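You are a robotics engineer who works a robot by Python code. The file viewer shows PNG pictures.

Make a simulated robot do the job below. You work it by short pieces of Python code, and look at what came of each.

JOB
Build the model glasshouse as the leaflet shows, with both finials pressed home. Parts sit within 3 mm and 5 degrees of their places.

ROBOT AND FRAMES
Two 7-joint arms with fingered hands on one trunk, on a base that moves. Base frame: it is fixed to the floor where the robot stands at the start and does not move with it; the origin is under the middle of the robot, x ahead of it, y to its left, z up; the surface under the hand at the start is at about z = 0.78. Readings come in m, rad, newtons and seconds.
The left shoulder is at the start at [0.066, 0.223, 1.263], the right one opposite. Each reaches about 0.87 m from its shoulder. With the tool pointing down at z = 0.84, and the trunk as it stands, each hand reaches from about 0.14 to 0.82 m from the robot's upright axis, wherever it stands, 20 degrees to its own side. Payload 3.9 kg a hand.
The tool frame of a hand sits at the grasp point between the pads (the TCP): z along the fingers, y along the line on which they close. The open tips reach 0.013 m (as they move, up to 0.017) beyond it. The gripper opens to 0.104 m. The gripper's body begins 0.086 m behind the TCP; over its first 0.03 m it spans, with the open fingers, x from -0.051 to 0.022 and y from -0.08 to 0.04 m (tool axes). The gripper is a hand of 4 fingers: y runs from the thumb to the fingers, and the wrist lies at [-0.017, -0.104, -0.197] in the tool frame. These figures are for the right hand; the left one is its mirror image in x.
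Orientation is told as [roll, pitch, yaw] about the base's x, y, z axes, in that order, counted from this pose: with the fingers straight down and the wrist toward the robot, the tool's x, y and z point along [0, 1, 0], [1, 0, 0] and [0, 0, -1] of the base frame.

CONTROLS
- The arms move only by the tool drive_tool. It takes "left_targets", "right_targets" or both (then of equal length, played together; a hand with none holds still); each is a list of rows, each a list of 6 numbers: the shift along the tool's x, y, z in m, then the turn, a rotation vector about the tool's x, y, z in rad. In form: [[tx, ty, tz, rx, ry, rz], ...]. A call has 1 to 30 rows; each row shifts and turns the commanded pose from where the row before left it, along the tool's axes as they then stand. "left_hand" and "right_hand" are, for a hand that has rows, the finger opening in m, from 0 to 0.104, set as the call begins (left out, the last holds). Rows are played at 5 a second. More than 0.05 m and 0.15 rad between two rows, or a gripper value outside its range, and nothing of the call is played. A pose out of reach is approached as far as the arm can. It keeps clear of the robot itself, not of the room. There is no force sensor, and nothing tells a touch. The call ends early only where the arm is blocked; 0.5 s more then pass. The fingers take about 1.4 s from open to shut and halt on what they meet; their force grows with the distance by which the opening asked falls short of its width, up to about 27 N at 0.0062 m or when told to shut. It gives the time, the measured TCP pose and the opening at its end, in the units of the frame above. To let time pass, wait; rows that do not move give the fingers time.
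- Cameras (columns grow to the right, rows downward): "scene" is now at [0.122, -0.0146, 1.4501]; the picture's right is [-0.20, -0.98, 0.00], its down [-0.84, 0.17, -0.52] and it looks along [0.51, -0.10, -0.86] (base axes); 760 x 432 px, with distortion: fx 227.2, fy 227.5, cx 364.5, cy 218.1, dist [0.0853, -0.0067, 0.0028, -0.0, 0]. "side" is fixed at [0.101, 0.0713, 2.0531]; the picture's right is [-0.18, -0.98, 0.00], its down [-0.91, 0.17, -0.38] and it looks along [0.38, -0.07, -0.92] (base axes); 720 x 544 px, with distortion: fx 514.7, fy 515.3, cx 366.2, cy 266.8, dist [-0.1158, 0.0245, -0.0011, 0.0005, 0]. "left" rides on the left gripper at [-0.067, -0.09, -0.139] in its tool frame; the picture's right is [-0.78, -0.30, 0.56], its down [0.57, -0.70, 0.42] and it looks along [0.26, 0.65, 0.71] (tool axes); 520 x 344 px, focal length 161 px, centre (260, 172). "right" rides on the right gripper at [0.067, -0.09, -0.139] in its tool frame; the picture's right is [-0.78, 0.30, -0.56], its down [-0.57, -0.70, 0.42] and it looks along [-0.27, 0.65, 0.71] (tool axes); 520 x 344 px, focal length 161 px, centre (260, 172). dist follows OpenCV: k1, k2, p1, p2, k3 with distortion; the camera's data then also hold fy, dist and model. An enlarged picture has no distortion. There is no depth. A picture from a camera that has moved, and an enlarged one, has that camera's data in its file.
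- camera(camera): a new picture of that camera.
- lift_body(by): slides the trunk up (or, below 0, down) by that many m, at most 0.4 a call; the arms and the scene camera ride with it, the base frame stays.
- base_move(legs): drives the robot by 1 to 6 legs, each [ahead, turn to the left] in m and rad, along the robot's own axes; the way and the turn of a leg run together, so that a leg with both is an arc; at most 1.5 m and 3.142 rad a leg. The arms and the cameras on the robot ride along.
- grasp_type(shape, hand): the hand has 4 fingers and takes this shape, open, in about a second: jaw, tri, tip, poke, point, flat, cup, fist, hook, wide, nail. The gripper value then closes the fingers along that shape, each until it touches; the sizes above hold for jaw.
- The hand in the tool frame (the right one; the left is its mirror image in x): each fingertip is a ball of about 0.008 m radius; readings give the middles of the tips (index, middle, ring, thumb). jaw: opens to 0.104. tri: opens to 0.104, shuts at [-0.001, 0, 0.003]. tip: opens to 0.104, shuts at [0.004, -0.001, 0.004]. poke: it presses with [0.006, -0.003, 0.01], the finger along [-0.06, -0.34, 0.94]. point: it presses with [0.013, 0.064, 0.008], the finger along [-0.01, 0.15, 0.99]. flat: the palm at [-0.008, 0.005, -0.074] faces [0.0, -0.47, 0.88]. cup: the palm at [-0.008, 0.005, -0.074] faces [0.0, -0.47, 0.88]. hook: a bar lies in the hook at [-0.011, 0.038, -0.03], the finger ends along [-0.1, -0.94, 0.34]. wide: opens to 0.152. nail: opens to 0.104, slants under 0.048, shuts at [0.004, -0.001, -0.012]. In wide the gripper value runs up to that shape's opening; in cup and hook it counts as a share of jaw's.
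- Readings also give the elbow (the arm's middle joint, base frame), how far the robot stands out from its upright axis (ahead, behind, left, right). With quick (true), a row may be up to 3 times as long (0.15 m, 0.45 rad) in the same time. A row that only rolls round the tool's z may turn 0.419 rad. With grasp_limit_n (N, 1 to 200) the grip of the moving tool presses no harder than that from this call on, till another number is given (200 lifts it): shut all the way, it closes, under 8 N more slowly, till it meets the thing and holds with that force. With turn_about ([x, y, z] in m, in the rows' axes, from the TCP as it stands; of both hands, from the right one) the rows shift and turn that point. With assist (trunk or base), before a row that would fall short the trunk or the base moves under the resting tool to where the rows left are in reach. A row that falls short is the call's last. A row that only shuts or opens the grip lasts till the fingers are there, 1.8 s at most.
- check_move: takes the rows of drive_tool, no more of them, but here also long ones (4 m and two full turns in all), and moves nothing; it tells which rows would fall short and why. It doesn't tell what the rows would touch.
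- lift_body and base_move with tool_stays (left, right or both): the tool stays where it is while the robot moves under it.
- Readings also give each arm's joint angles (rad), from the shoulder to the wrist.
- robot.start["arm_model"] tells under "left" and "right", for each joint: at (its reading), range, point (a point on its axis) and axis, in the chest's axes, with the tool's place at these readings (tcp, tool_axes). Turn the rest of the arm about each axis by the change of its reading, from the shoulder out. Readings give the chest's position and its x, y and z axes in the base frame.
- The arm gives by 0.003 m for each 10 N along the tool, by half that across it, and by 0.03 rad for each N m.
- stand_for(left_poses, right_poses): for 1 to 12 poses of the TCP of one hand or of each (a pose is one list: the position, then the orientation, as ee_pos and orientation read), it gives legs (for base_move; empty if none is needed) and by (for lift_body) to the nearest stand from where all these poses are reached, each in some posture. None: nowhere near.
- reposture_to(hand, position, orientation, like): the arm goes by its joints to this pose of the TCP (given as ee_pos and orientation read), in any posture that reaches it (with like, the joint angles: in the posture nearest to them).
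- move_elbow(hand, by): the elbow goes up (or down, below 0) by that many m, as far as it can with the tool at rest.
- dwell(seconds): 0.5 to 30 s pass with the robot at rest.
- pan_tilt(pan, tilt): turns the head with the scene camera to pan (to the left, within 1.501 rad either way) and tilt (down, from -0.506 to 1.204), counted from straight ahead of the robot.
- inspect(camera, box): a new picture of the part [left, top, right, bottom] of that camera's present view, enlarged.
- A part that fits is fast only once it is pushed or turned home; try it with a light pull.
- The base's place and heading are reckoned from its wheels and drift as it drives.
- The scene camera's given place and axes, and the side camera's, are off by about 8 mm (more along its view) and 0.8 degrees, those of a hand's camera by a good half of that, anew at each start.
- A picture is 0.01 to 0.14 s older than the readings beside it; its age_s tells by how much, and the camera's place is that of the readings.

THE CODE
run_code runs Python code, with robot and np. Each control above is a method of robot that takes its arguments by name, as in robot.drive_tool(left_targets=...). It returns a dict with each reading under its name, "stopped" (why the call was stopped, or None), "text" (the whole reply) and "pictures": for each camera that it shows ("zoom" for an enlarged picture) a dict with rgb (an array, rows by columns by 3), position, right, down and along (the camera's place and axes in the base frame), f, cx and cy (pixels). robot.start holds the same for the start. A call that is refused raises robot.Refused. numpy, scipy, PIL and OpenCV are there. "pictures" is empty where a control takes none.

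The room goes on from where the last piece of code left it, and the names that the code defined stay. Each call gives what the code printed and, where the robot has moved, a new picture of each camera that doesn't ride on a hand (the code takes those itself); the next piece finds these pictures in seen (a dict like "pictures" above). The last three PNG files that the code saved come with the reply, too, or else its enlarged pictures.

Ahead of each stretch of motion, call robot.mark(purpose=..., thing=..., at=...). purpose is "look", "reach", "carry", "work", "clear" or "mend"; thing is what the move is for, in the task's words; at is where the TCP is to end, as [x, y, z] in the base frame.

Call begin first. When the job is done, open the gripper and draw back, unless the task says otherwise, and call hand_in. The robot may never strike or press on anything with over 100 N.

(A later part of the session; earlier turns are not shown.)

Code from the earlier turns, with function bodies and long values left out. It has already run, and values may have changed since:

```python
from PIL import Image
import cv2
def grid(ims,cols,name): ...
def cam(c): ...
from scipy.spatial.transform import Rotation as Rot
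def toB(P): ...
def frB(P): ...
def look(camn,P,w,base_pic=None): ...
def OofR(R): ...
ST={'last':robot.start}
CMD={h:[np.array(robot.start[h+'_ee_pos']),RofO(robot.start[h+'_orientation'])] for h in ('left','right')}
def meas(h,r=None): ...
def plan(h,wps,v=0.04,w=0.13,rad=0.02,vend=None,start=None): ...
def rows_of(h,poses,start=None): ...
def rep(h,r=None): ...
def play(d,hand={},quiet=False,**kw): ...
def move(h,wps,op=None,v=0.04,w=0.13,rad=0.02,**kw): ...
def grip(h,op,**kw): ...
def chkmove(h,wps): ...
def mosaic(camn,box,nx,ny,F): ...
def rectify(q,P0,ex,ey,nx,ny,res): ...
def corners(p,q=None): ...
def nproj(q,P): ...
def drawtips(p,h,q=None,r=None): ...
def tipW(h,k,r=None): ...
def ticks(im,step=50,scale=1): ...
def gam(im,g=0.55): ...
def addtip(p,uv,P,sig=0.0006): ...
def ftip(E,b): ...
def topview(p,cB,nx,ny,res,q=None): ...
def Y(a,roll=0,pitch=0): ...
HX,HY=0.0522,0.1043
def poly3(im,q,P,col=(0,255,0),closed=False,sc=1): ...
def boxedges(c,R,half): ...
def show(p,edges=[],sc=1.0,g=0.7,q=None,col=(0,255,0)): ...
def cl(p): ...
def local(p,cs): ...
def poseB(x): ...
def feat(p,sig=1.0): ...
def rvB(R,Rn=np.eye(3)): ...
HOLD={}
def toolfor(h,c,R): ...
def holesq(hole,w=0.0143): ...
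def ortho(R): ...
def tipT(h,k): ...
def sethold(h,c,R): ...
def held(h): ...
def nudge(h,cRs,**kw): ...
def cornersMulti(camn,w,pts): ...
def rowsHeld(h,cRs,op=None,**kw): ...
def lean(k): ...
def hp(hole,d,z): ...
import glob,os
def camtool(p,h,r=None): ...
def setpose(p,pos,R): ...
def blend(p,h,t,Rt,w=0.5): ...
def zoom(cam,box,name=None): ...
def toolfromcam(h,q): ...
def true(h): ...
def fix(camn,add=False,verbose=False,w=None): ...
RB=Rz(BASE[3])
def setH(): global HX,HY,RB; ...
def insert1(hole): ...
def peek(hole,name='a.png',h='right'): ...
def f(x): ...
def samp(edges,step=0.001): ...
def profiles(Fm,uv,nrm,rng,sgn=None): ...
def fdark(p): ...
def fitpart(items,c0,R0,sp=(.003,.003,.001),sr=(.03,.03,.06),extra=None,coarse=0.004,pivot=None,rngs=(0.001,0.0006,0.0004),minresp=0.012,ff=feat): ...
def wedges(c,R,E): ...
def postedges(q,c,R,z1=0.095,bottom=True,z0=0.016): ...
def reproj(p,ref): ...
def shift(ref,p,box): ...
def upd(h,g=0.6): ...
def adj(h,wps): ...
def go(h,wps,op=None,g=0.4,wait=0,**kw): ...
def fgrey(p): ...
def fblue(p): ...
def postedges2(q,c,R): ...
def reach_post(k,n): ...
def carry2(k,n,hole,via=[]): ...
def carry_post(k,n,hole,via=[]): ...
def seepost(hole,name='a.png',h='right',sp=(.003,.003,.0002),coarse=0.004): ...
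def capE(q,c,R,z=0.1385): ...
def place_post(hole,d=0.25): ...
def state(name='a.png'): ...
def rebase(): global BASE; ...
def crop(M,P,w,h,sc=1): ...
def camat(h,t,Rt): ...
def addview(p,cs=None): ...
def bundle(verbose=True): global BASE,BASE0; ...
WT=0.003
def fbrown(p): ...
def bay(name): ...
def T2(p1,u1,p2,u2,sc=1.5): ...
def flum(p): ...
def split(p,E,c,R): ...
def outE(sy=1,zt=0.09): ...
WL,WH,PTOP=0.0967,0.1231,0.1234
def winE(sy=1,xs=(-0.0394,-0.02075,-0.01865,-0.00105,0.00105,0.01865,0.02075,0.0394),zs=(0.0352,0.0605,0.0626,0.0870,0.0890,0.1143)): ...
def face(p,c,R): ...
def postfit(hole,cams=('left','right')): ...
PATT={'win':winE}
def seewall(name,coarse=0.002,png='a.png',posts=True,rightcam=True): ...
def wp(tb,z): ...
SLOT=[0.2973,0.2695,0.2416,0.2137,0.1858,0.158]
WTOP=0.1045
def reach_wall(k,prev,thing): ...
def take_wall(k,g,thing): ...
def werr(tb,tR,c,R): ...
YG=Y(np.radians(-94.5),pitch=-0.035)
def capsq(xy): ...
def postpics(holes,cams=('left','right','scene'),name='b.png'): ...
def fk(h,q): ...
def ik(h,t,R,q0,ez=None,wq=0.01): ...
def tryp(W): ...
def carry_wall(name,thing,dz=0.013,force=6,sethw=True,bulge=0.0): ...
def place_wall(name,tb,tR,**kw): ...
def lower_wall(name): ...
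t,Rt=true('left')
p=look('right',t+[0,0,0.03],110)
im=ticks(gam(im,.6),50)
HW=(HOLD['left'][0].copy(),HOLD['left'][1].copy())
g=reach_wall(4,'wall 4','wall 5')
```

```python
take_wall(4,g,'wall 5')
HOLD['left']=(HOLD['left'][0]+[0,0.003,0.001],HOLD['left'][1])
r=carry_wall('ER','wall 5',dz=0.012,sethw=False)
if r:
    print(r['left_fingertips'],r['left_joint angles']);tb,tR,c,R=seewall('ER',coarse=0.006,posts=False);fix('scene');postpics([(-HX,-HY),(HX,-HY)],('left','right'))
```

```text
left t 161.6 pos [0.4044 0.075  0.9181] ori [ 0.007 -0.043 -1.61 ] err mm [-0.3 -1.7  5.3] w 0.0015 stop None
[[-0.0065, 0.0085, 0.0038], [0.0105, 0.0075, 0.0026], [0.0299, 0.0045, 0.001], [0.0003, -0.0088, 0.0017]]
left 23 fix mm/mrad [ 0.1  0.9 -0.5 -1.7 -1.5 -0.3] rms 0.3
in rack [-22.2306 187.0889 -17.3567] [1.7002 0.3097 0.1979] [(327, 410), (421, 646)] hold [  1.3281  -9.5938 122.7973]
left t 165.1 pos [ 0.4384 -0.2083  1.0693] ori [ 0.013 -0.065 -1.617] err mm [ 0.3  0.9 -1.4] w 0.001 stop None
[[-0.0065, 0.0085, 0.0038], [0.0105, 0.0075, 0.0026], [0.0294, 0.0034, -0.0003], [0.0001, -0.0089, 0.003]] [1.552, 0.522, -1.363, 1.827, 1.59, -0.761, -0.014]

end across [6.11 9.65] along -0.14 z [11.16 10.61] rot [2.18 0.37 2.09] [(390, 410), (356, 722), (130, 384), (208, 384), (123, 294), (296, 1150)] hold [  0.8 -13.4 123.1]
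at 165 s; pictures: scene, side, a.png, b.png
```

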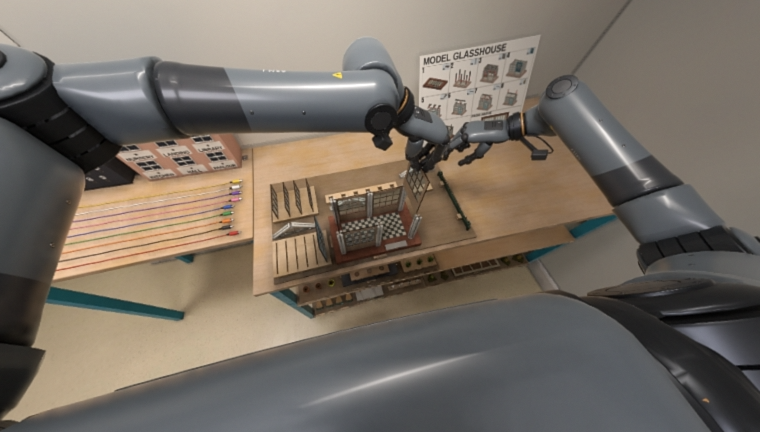

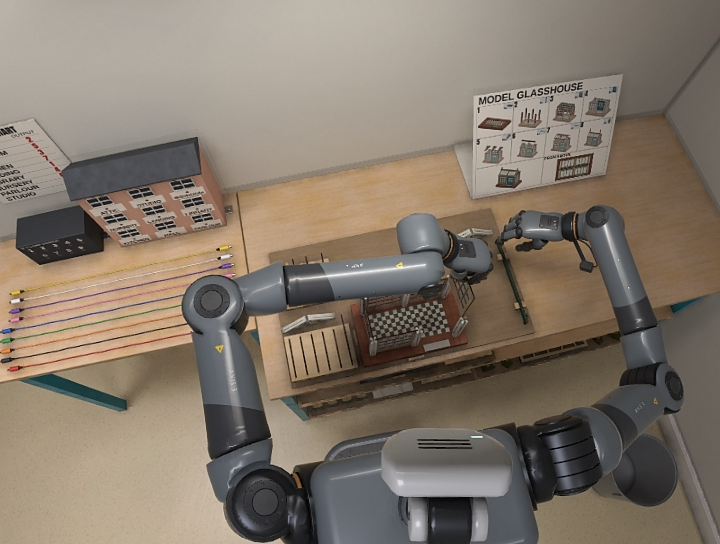

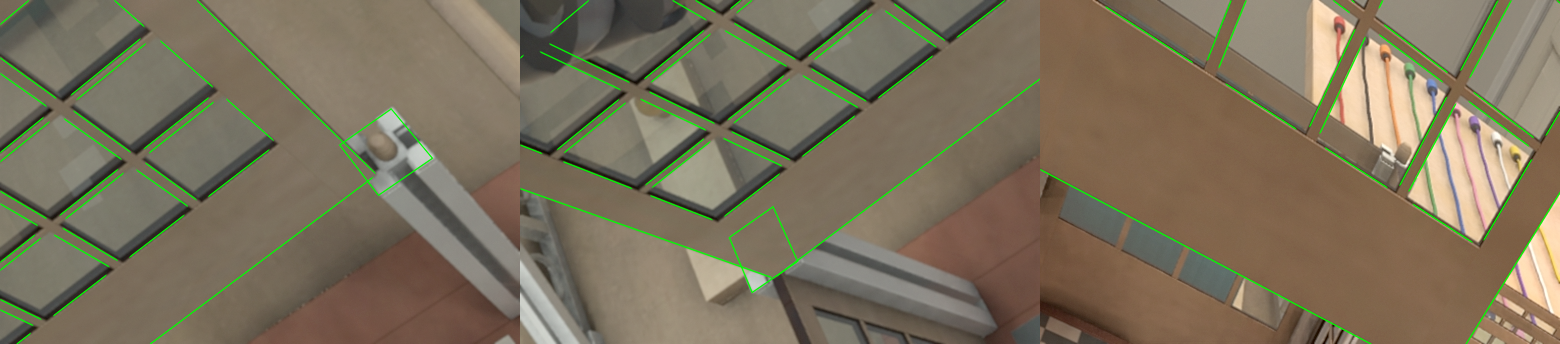

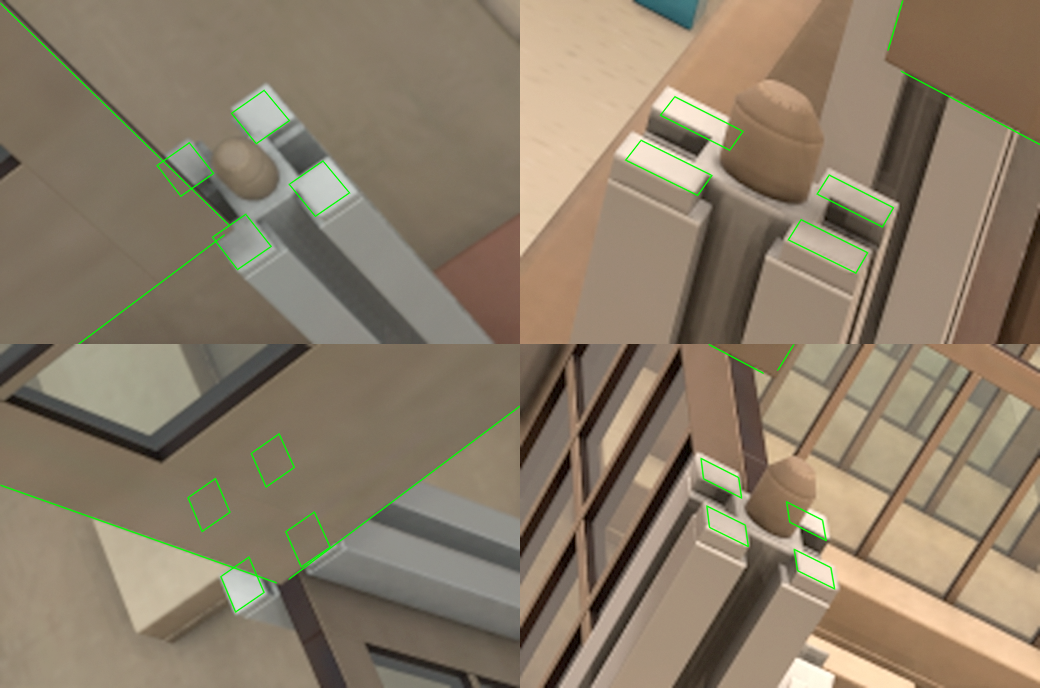

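```python
ok=place_wall('ER',tb,tR,posts=False)
print(ST['last']['left_fingertips'])
```

```text
end across [ 0.02 -0.04] along 0.28 z [4.6  4.06] rot [-0.11  0.32 -0.04] [(383, 410), (328, 722), (200, 384), (218, 384), (117, 348), (244, 1096)] hold [  0.6 -13.1 123.1]

end across [-0.09 -0.67] along -1.31 z [-4.76 -6.19] rot [ 0.17  0.85 -0.35] [(387, 410), (311, 722), (182, 384), (206, 384), (105, 348), (331, 1096)] hold [ -1.5 -13.8 123.1]
lag -0.8529397430914187
left t 169.5 pos [ 0.4375 -0.2111  0.9365] ori [ 0.045 -0.105 -1.653] err mm [ 1.5  0.8 -0.3] w 0.0011 stop None
by hand [  -0.3743 -104.6805    0.2405] true-cmd [ 1.5371  0.9269 -0.7442]
[[-0.0075, 0.0075, 0.0041], [0.0105, 0.0075, 0.0026], [0.0294, 0.0034, -0.0003], [0.0001, -0.0089, 0.003]]
at 170 s; pictures: scene, side, b.png, a.png
```

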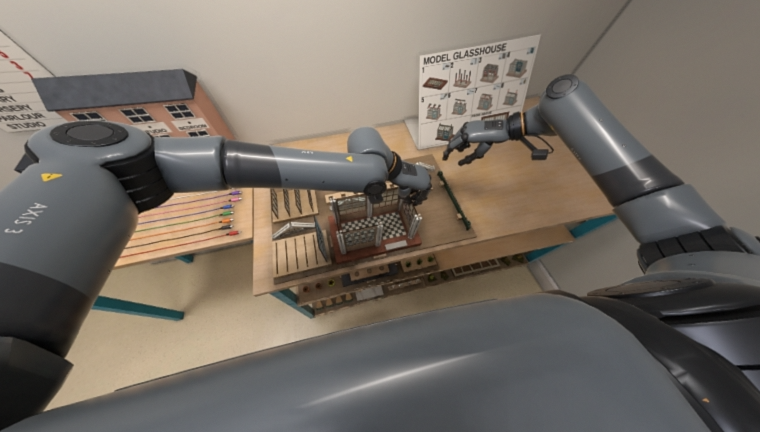

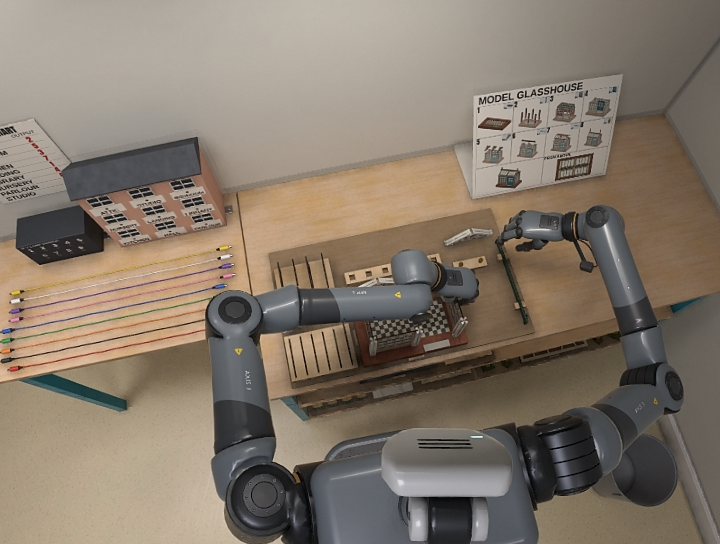

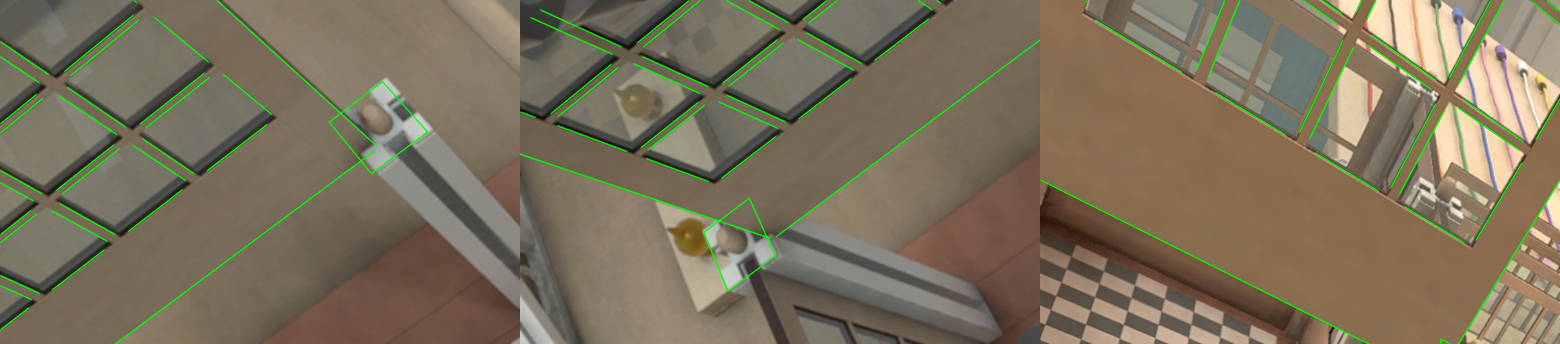

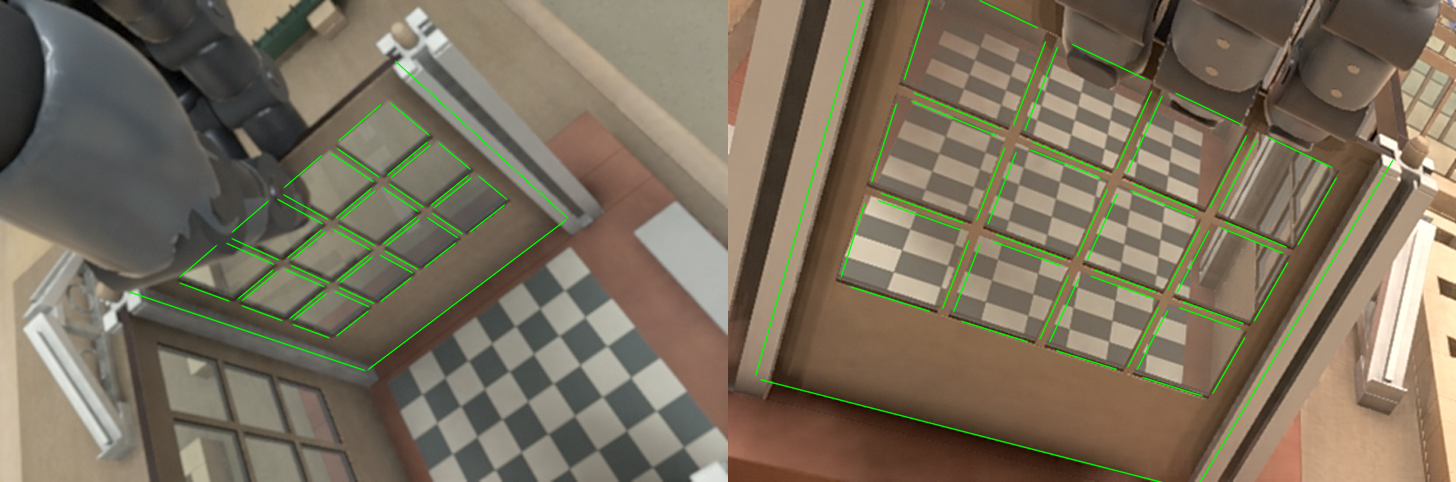

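```python
os.remove('b.png')
PATT['win']=lambda sy=1:[[(-WL/2+.001,sy*WT/2,WH),(0,sy*WT/2,WH),(0,0,-1)]]
g=reach_wall(5,'wall 5','door')
c0=frB([-0.0212,0.1596,-0.0176]);R=RB@Rot.from_rotvec([0.0635,0,0]).as_matrix()
a=look('left',c0+[0,0,0.07],140);s_=look('scene',c0+[0,0,0.07],70)
c,R,sd,inl=fitpart(split(a,outE(1,0.12)[1:]+PATT['win'](1),c0,R),c0,R,sp=(.001,.0005,.0003),sr=(.01,.005,.005),coarse=0.001)
print(toB(c)*1e3,toB(c+R@[0,0,WH])*1e3,inl)
ML=mosaic('left',[215,130,400,290],3,3,1000)
Image.fromarray(ticks(gam(rectify(cl(ML),c+R@[0,WT/2,0.06],-R[:,0],-R[:,2],700,900,0.00015),.6),50)).save('b.png')
```

```text
left t 173.4 pos [0.4075 0.0501 0.9371] ori [ 0.005 -0.033 -1.61 ] err mm [ 2.   1.2 -1. ] w 0.0118 stop None
top [-21.3487 162.1659 105.1363] bottom [-21.1635 158.5916 -17.9116] [(44, 47), (148, 236)]
[-21.0634 159.824  -17.695 ] [-20.0953 152.1798 105.1636] [(27, 47), (83, 236)]
at 173 s; pictures: scene, side, a.png, b.png
```

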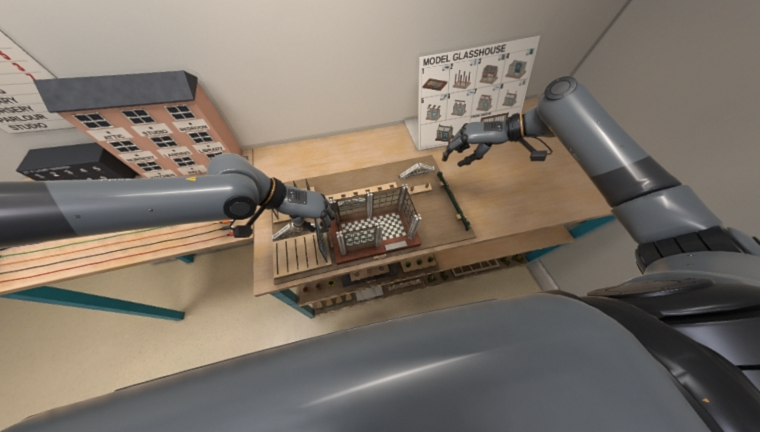

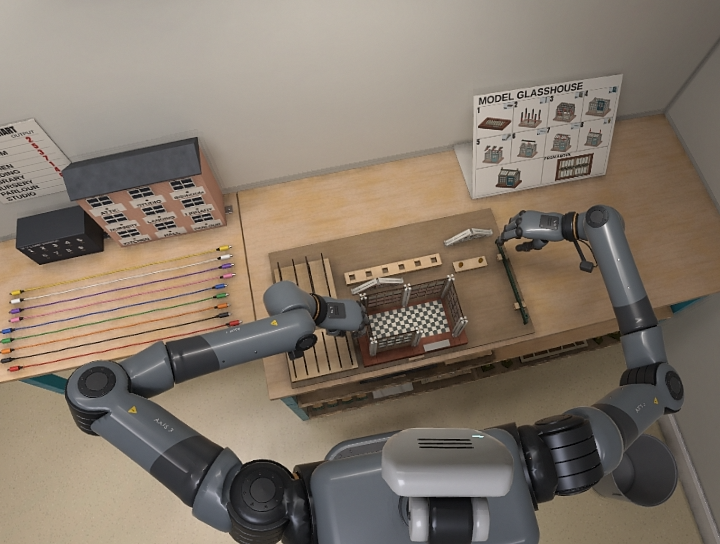

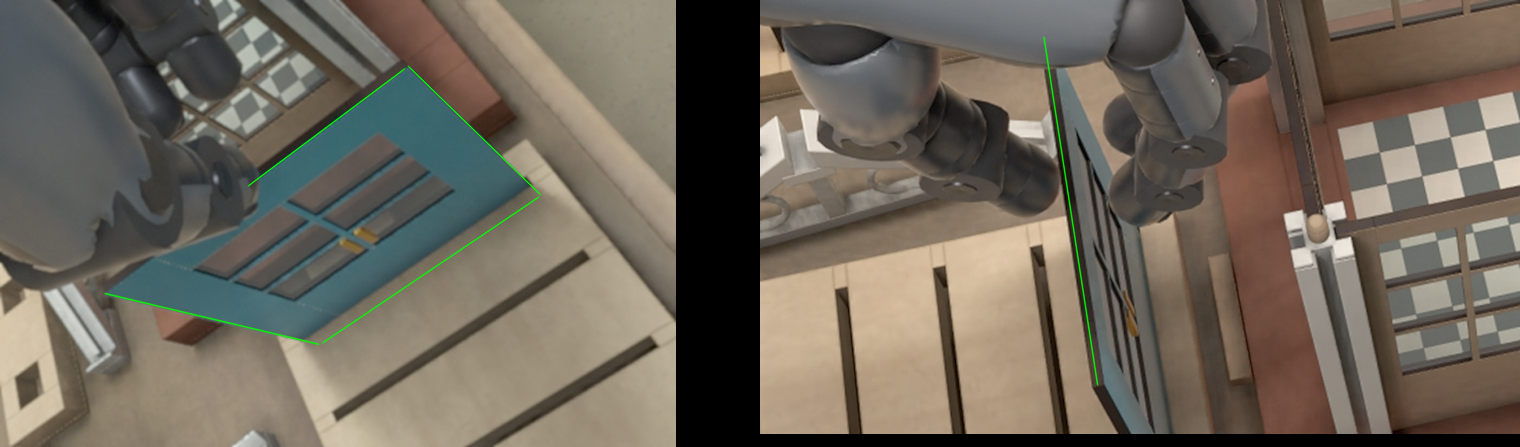

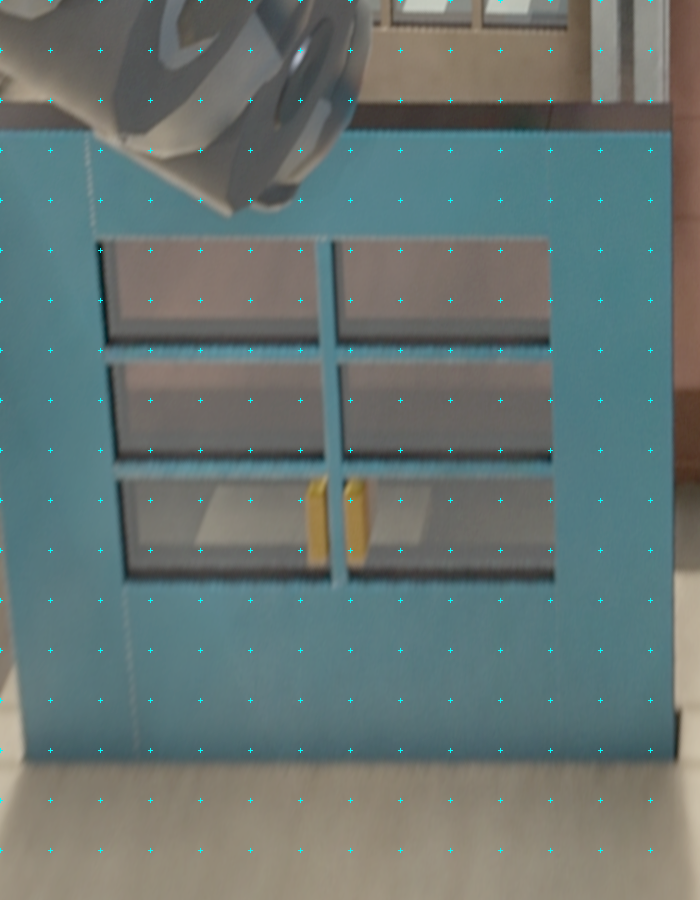

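```python
c0=frB([-0.0212,0.1586,-0.0179]);R=RB@Rot.from_rotvec([-0.029,0,0]).as_matrix()
c,R,sd,inl=fitpart(split(a,outE(1,0.12)[1:]+PATT['win'](1),c0,R),c0,R,sp=(.001,.0005,.0003),sr=(.005,.005,.005),coarse=0.001)
print(toB(c)*1e3,toB(c+R@[0,0,WH])*1e3,inl)
Image.fromarray(ticks(gam(rectify(cl(ML),c+R@[0,WT/2,0.06],-R[:,0],-R[:,2],700,900,0.00015),.6),50)).save('b.png')
```

```text
[-21.2311 158.6935 -17.8465] [-21.3666 162.2045 105.2033] [(45, 47), (147, 236)]
at 173 s; pictures: b.png
```

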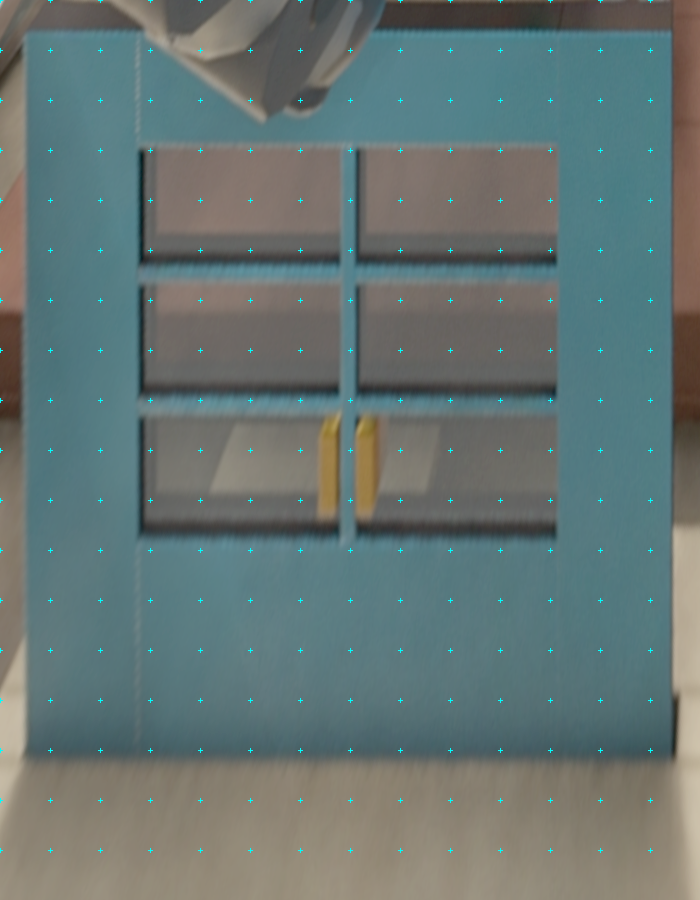

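```python
PATT['win']=lambda sy=1: winE(sy,xs=(-0.0314,-0.0011,0.0011,0.0314),zs=(0.0470,0.0655,0.0682,0.0848,0.0875,0.1056))
fix('left',w=70);fix('side');fix('scene')
k=5
a=look('left',frB([-0.0206,SLOT[k],0.05]),140);s_=look('scene',frB([-0.0206,SLOT[k]-0.01,0.09]),70)
c0=frB([-0.0212,0.1587,-0.0178]);R=RB@Rot.from_rotvec([-0.0035/0.123,0,0]).as_matrix()
c,R,sd,inl=fitpart(split(a,outE(1,0.12)[1:]+PATT['win'](1),c0,R),c0,R,sp=(.001,.001,.001),sr=(.01,.005,.005),coarse=0.001)
print('top',toB(c+R@[0,0,WH])*1e3,'bottom',toB(c)*1e3,inl,SLOT)
grid([show(a,wedges(c,R,PATT['win'](1)+outE(1,WH)),1.5,q=cl(a)),show(s_,wedges(c,R,[[(-WL/2,0,WH),(WL/2,0,WH)]]),q=cl(s_))],2,'a.png')
print(toB(g), toB(true('left')[0]))
```

```text
top [-21.279  162.3107 105.937 ] bottom [-21.5309 159.4302 -17.1291] [(154, 236), (309, 472)] [0.2973, 0.2695, 0.2416, 0.2137, 0.1858, 0.158]
[-0.0246  0.157   0.1014] [-0.024   0.156   0.1264]
at 173 s; pictures: a.png
```

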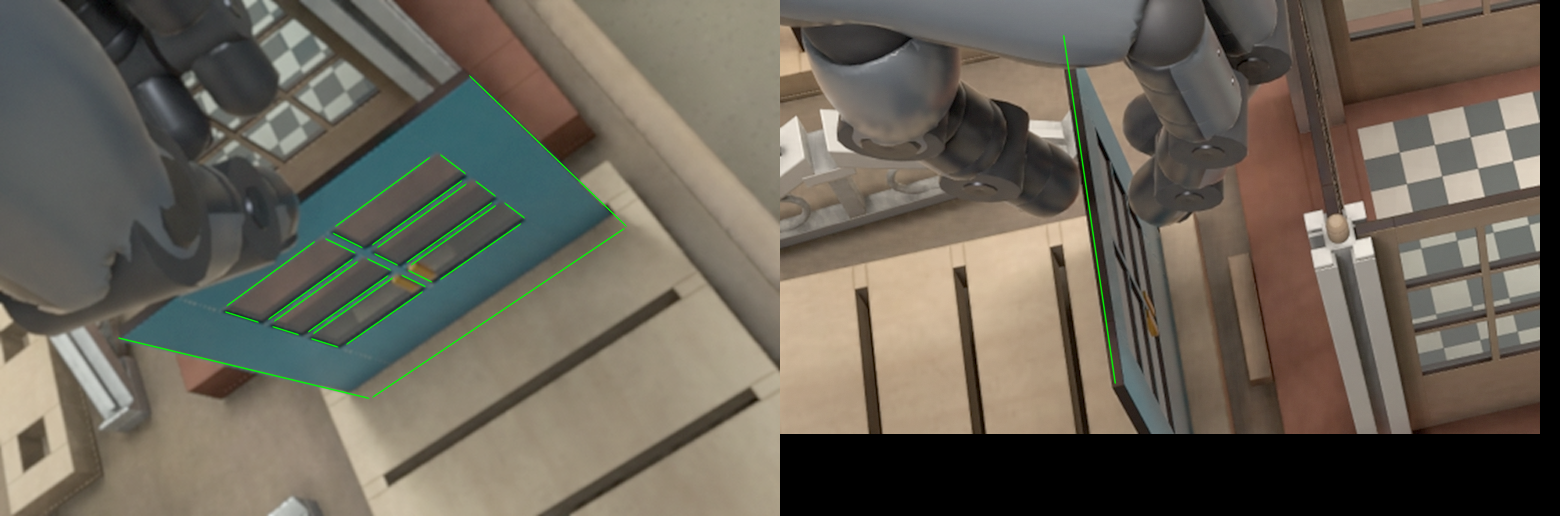

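```python
print([np.round(toB(tipT('left',k))*1e3,1) for k in range(4)])
g=frB([-0.0246,0.1608,0.1014])
robot.mark(purpose='reach',thing='door',at=g.tolist())
upd('left',0.7)
r=go('left',[(g+[0,0,0.016],YG),(g,YG)],v=0.012,rad=0.004,quiet=True,g=0)
fix('left',w=70)
print([np.round(toB(tipT('left',k))*1e3,1) for k in range(4)], (true('left')[0]-CMD['left'][0])*1e3)
r=grip('left',0.0,grasp_limit_n=6);print(r['left_fingertips'])
fix('left',w=70)
c0=frB([-0.0212,SLOT[5]+0.001,WTOP-WH]);a=look('left',c0+[0,0,0.07],150)
c,R,sd,inl=fitpart(split(a,outE(1,0.12)[1:]+PATT['win'](1),c0,RB),c0,RB,sp=(.001,.002,.001),sr=(.02,.01,.01),coarse=0.002,pivot=(0,0,0.11))
sethold('left',c,R);print('in rack',toB(c)*1e3,np.degrees(rvB(R)),inl,'hold',HOLD['left'][0]*1e3)
s_=look('scene',frB([-0.0206,SLOT[5]-0.01,0.09]),70)
grid([show(a,wedges(c,R,PATT['win'](1)+outE(1,WH)),1.3,q=cl(a)),show(s_,wedges(c,R,[[(-WL/2,0,WH),(WL/2,0,WH)]]),q=cl(s_))],2,'a.png')
print(HW)
```

```text
[array([-32.8, 144.3, 122.1]), array([-14. , 141.6, 122.6]), array([  6.5, 140. , 127. ]), array([-22.6, 170. , 122.8])]
left 14 fix mm/mrad [ 0.3  0.5 -0.8 -0.2 -1.4 -0.9] rms 0.38
[array([-33.3, 149.1,  97.4]), array([-14.4, 146.6,  97.8]), array([  6.1, 145.2, 102. ]), array([-23.3, 175. ,  98.1])] [1.6671 0.4368 0.4048]
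left t 175.5 pos [0.4066 0.0531 0.9129] ori [-0.006 -0.032 -1.604] err mm [ 1.8 -0.3 -0.4] w 0.0 stop None
[[-0.0071, 0.0063, 0.0038], [0.011, 0.0064, 0.0038], [0.0303, 0.0039, 0.0013], [-0.0003, -0.0109, 0.0036]]
in rack [-21.4932 159.4047 -17.517 ] [-1.3093  0.2136  0.2095] [(133, 236), (256, 472)] hold [  3.5873  -2.7242 119.1051]
(array([ 0.0058, -0.0019,  0.1192]), array([[ 0.9857, -0.1674, -0.0181],
       [-0.1671, -0.9858,  0.0138],
       [-0.0201, -0.0106, -0.9997]]))
at 176 s; pictures: scene, side, a.png
```

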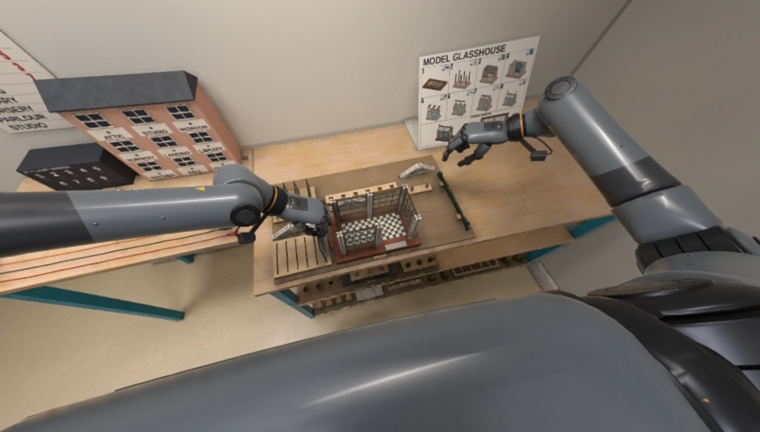

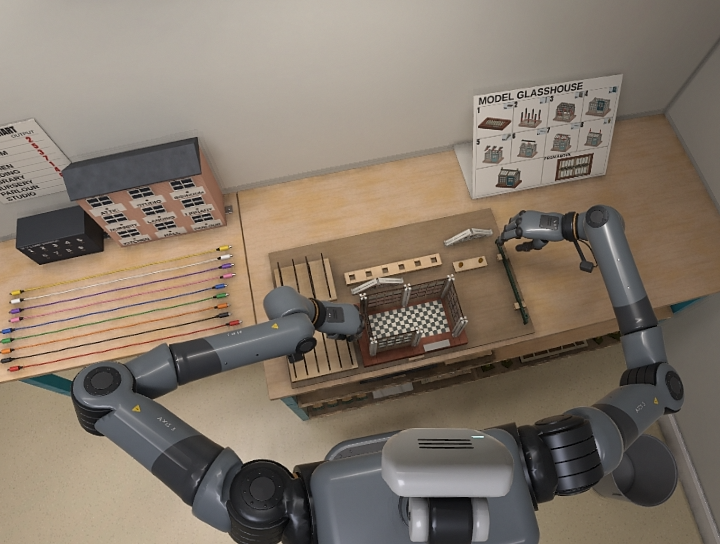

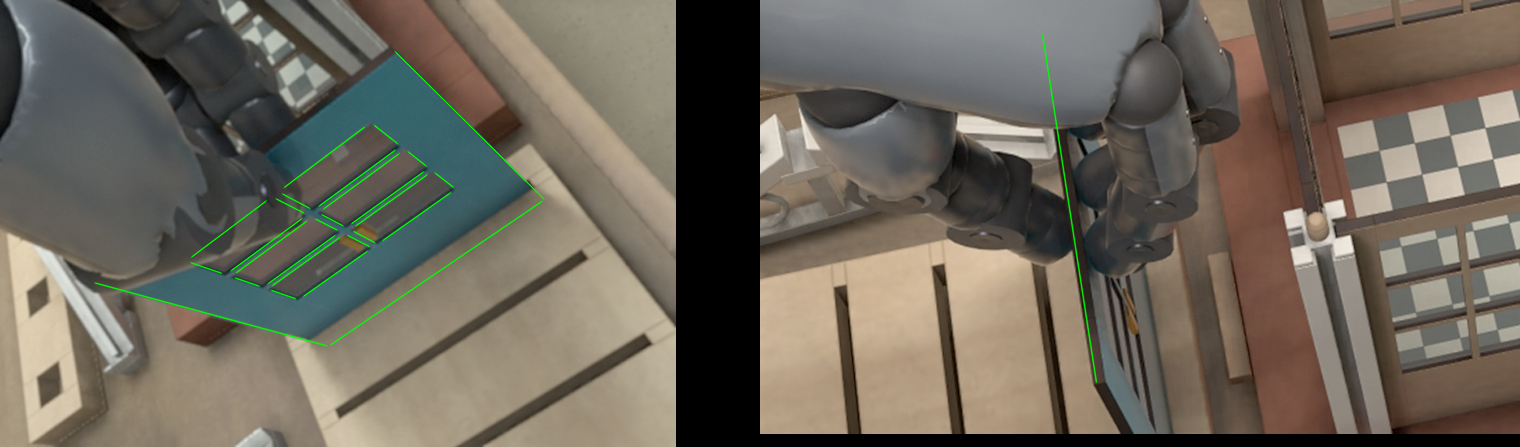

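```python
r=carry_wall('NR','door',dz=0.012,sethw=False,bulge=0.01)
tb,tR,c,R=seewall('NR',coarse=0.006,posts=False)
postpics([(-HX,0),(-HX,-HY)])
```

```text
left t 180.4 pos [ 0.3903 -0.163   1.0668] ori [-0.005 -0.007 -0.034] err mm [3.1 1.  0.4] w 0.0 stop None

end across [-1.41  7.44] along 1.51 z [11.07 11.91] rot [ 2.02 -0.41  5.26] [(180, 236), (162, 548), (194, 384), (166, 384), (48, 218), (62, 406)] hold [  4.1  -7.5 119.3]
at 180 s; pictures: scene, side, a.png, b.png
```

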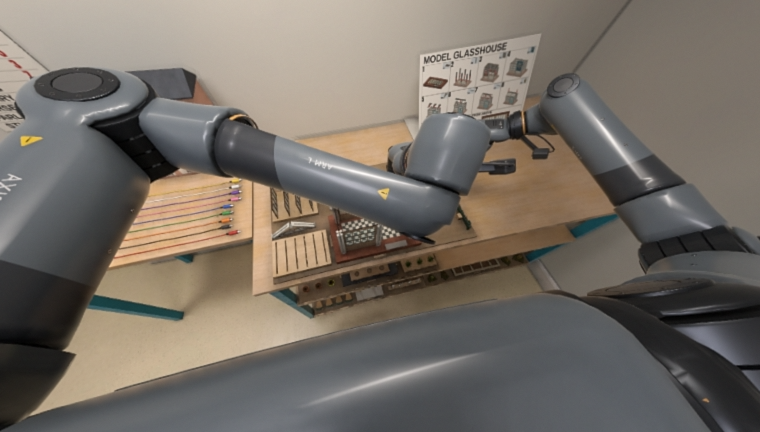

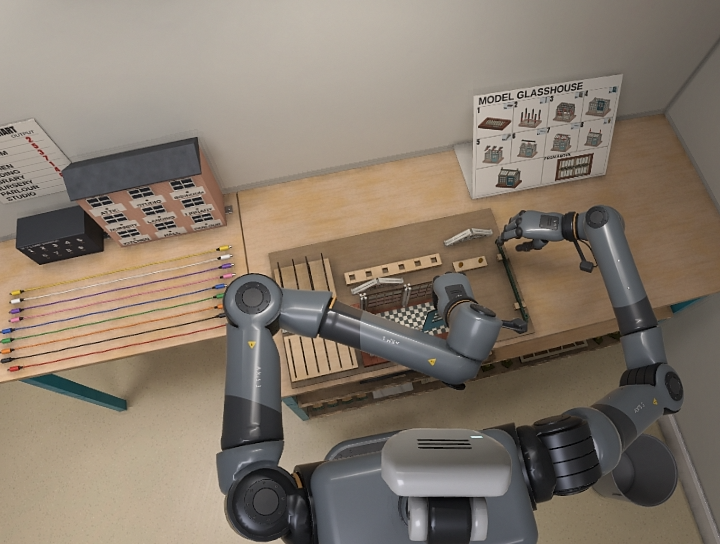

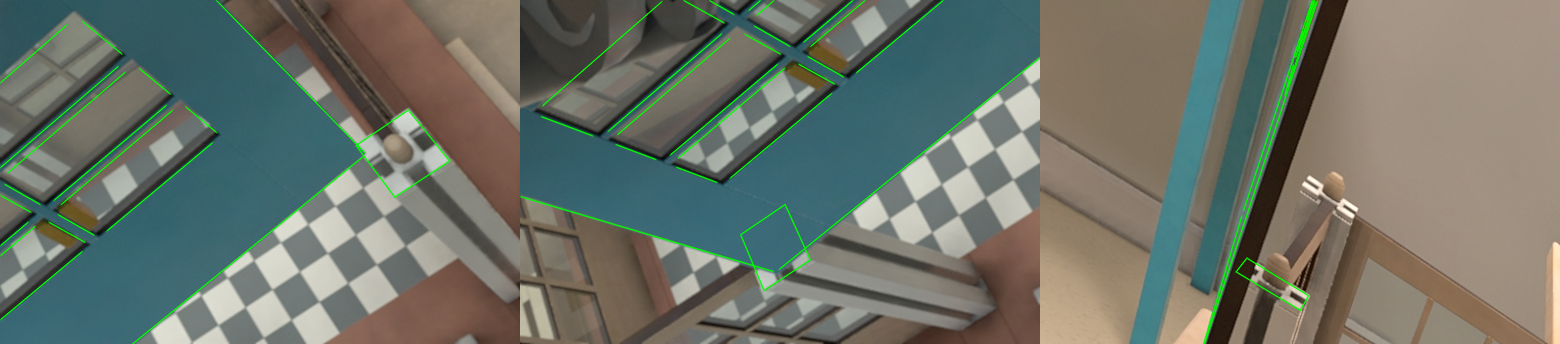

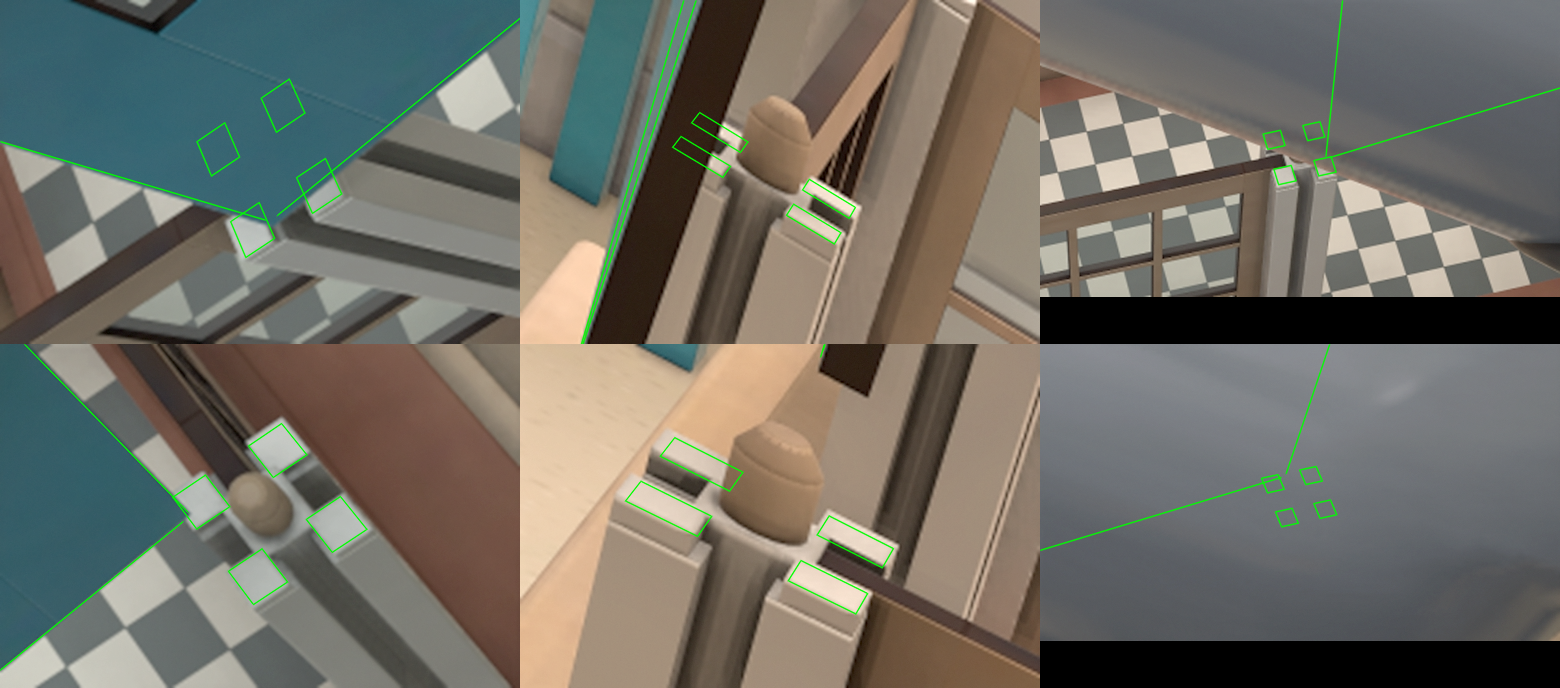

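```python
ok=place_wall('NR',tb,tR,posts=False);print(ok)
if not ok: postpics([(-HX,0),(-HX,-HY)],cams=('left','right'))
```

```text
end across [1.11 2.45] along -0.43 z [4.29 4.44] rot [ 0.51 -0.09  0.79] [(174, 236), (113, 548), (218, 384), (222, 384), (120, 218), (230, 406)] hold [  3.9  -8.  118.9]

end across [ 0.11 -0.24] along 0.44 z [1.62 1.49] rot [ 0.03  0.08 -0.2 ] [(156, 236), (158, 548), (220, 384), (226, 384), (122, 218), (238, 406)] hold [  4.   -7.9 119.3]

end across [0.56 0.22] along -0.61 z [-4.61 -4.79] rot [ 0.04  0.1  -0.2 ] [(121, 236), (183, 548), (226, 384), (226, 384), (120, 218), (244, 406)] hold [  4.   -7.9 119.2]
lag -0.3057535830153224
left t 185.8 pos [ 0.3871 -0.1649  0.9316] ori [ 0.001 -0.051 -0.129] err mm [ 0.6 -0.2 -0.8] w 0.0008 stop None
by hand [-52.556  -51.3786   0.4281] true-cmd [ 1.7371  0.7779 -0.5597]
True
at 186 s; pictures: scene, side, b.png, a.png
```

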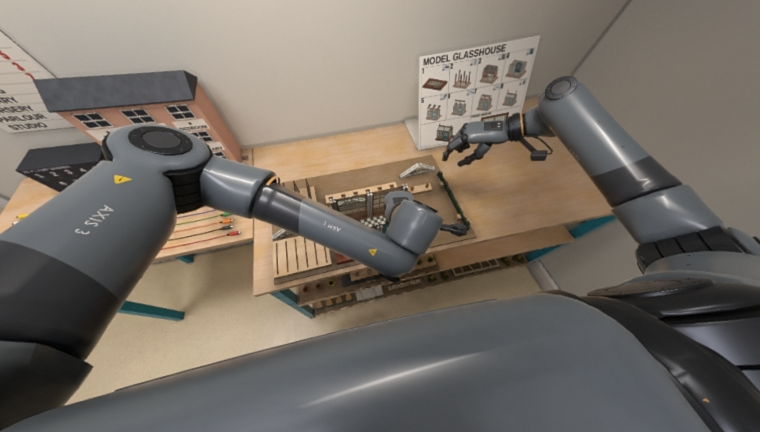

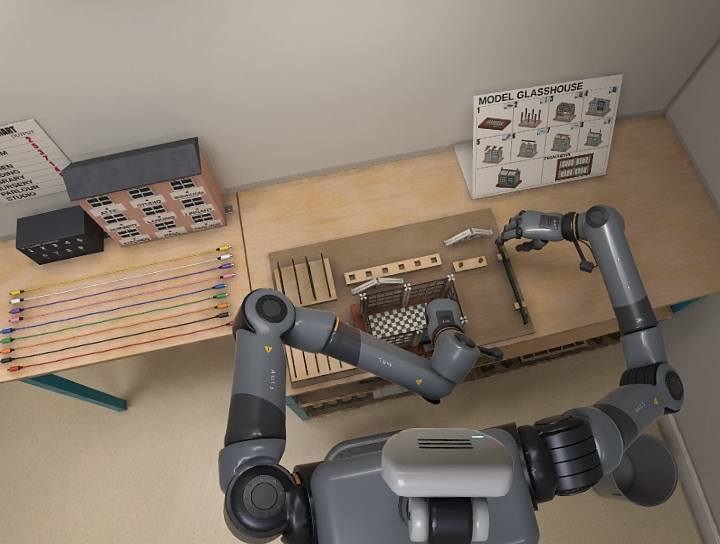

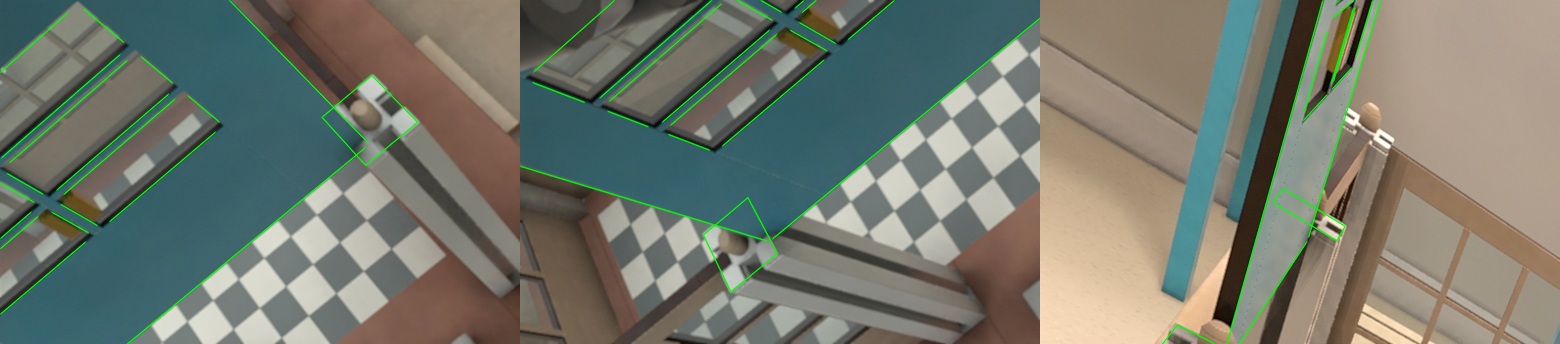

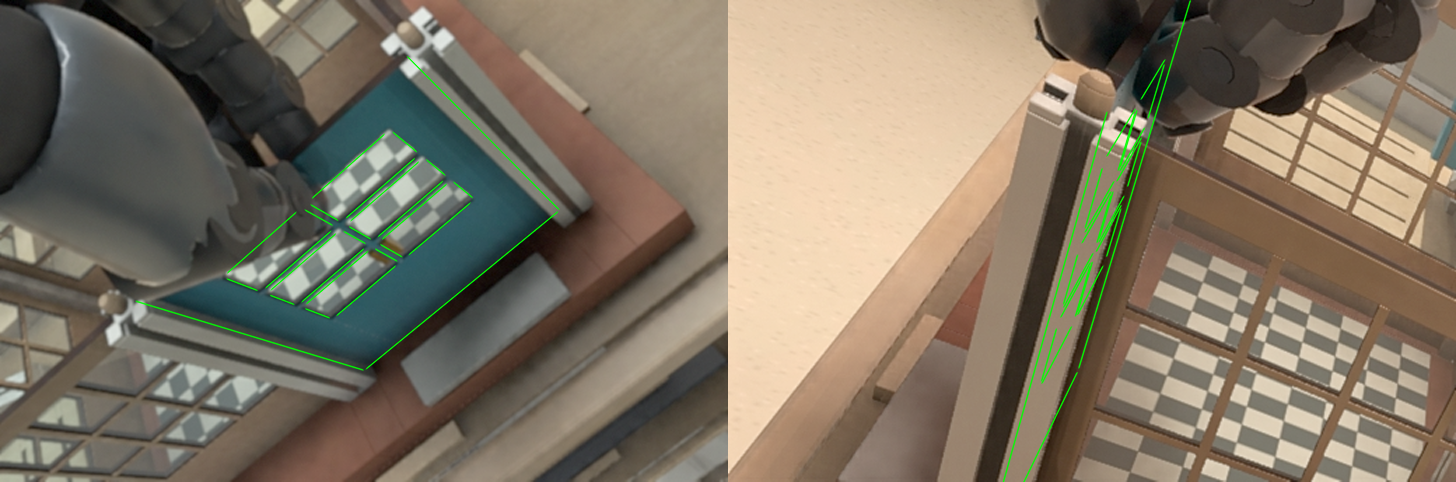

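```python
fix('side');fix('scene')
PA=np.array([0.545,-0.02,0.815]);PB=np.array([0.49,0.14,0.815]);PC=np.array([0.62,-0.28,0.815])
ims=[]
TP={}
for nm,P in (('B',PB),('A',PA),('C',PC)):
    for cm,w in (('side',75),('scene',55)):
        p=look(cm,P,w);TP[nm,cm]=p;ims.append(gam(p['rgb'],0.8))
grid(ims,2,'a.png')
grid([gam(cam('right')['rgb'],0.8),gam(cam('left')['rgb'],0.8)],2,'b.png')
```

```text
scene 12 fix mm/mrad [-0.   0.   0.  -0.2 -0.2 -0. ] rms 0.21
at 186 s; pictures: a.png, b.png
```

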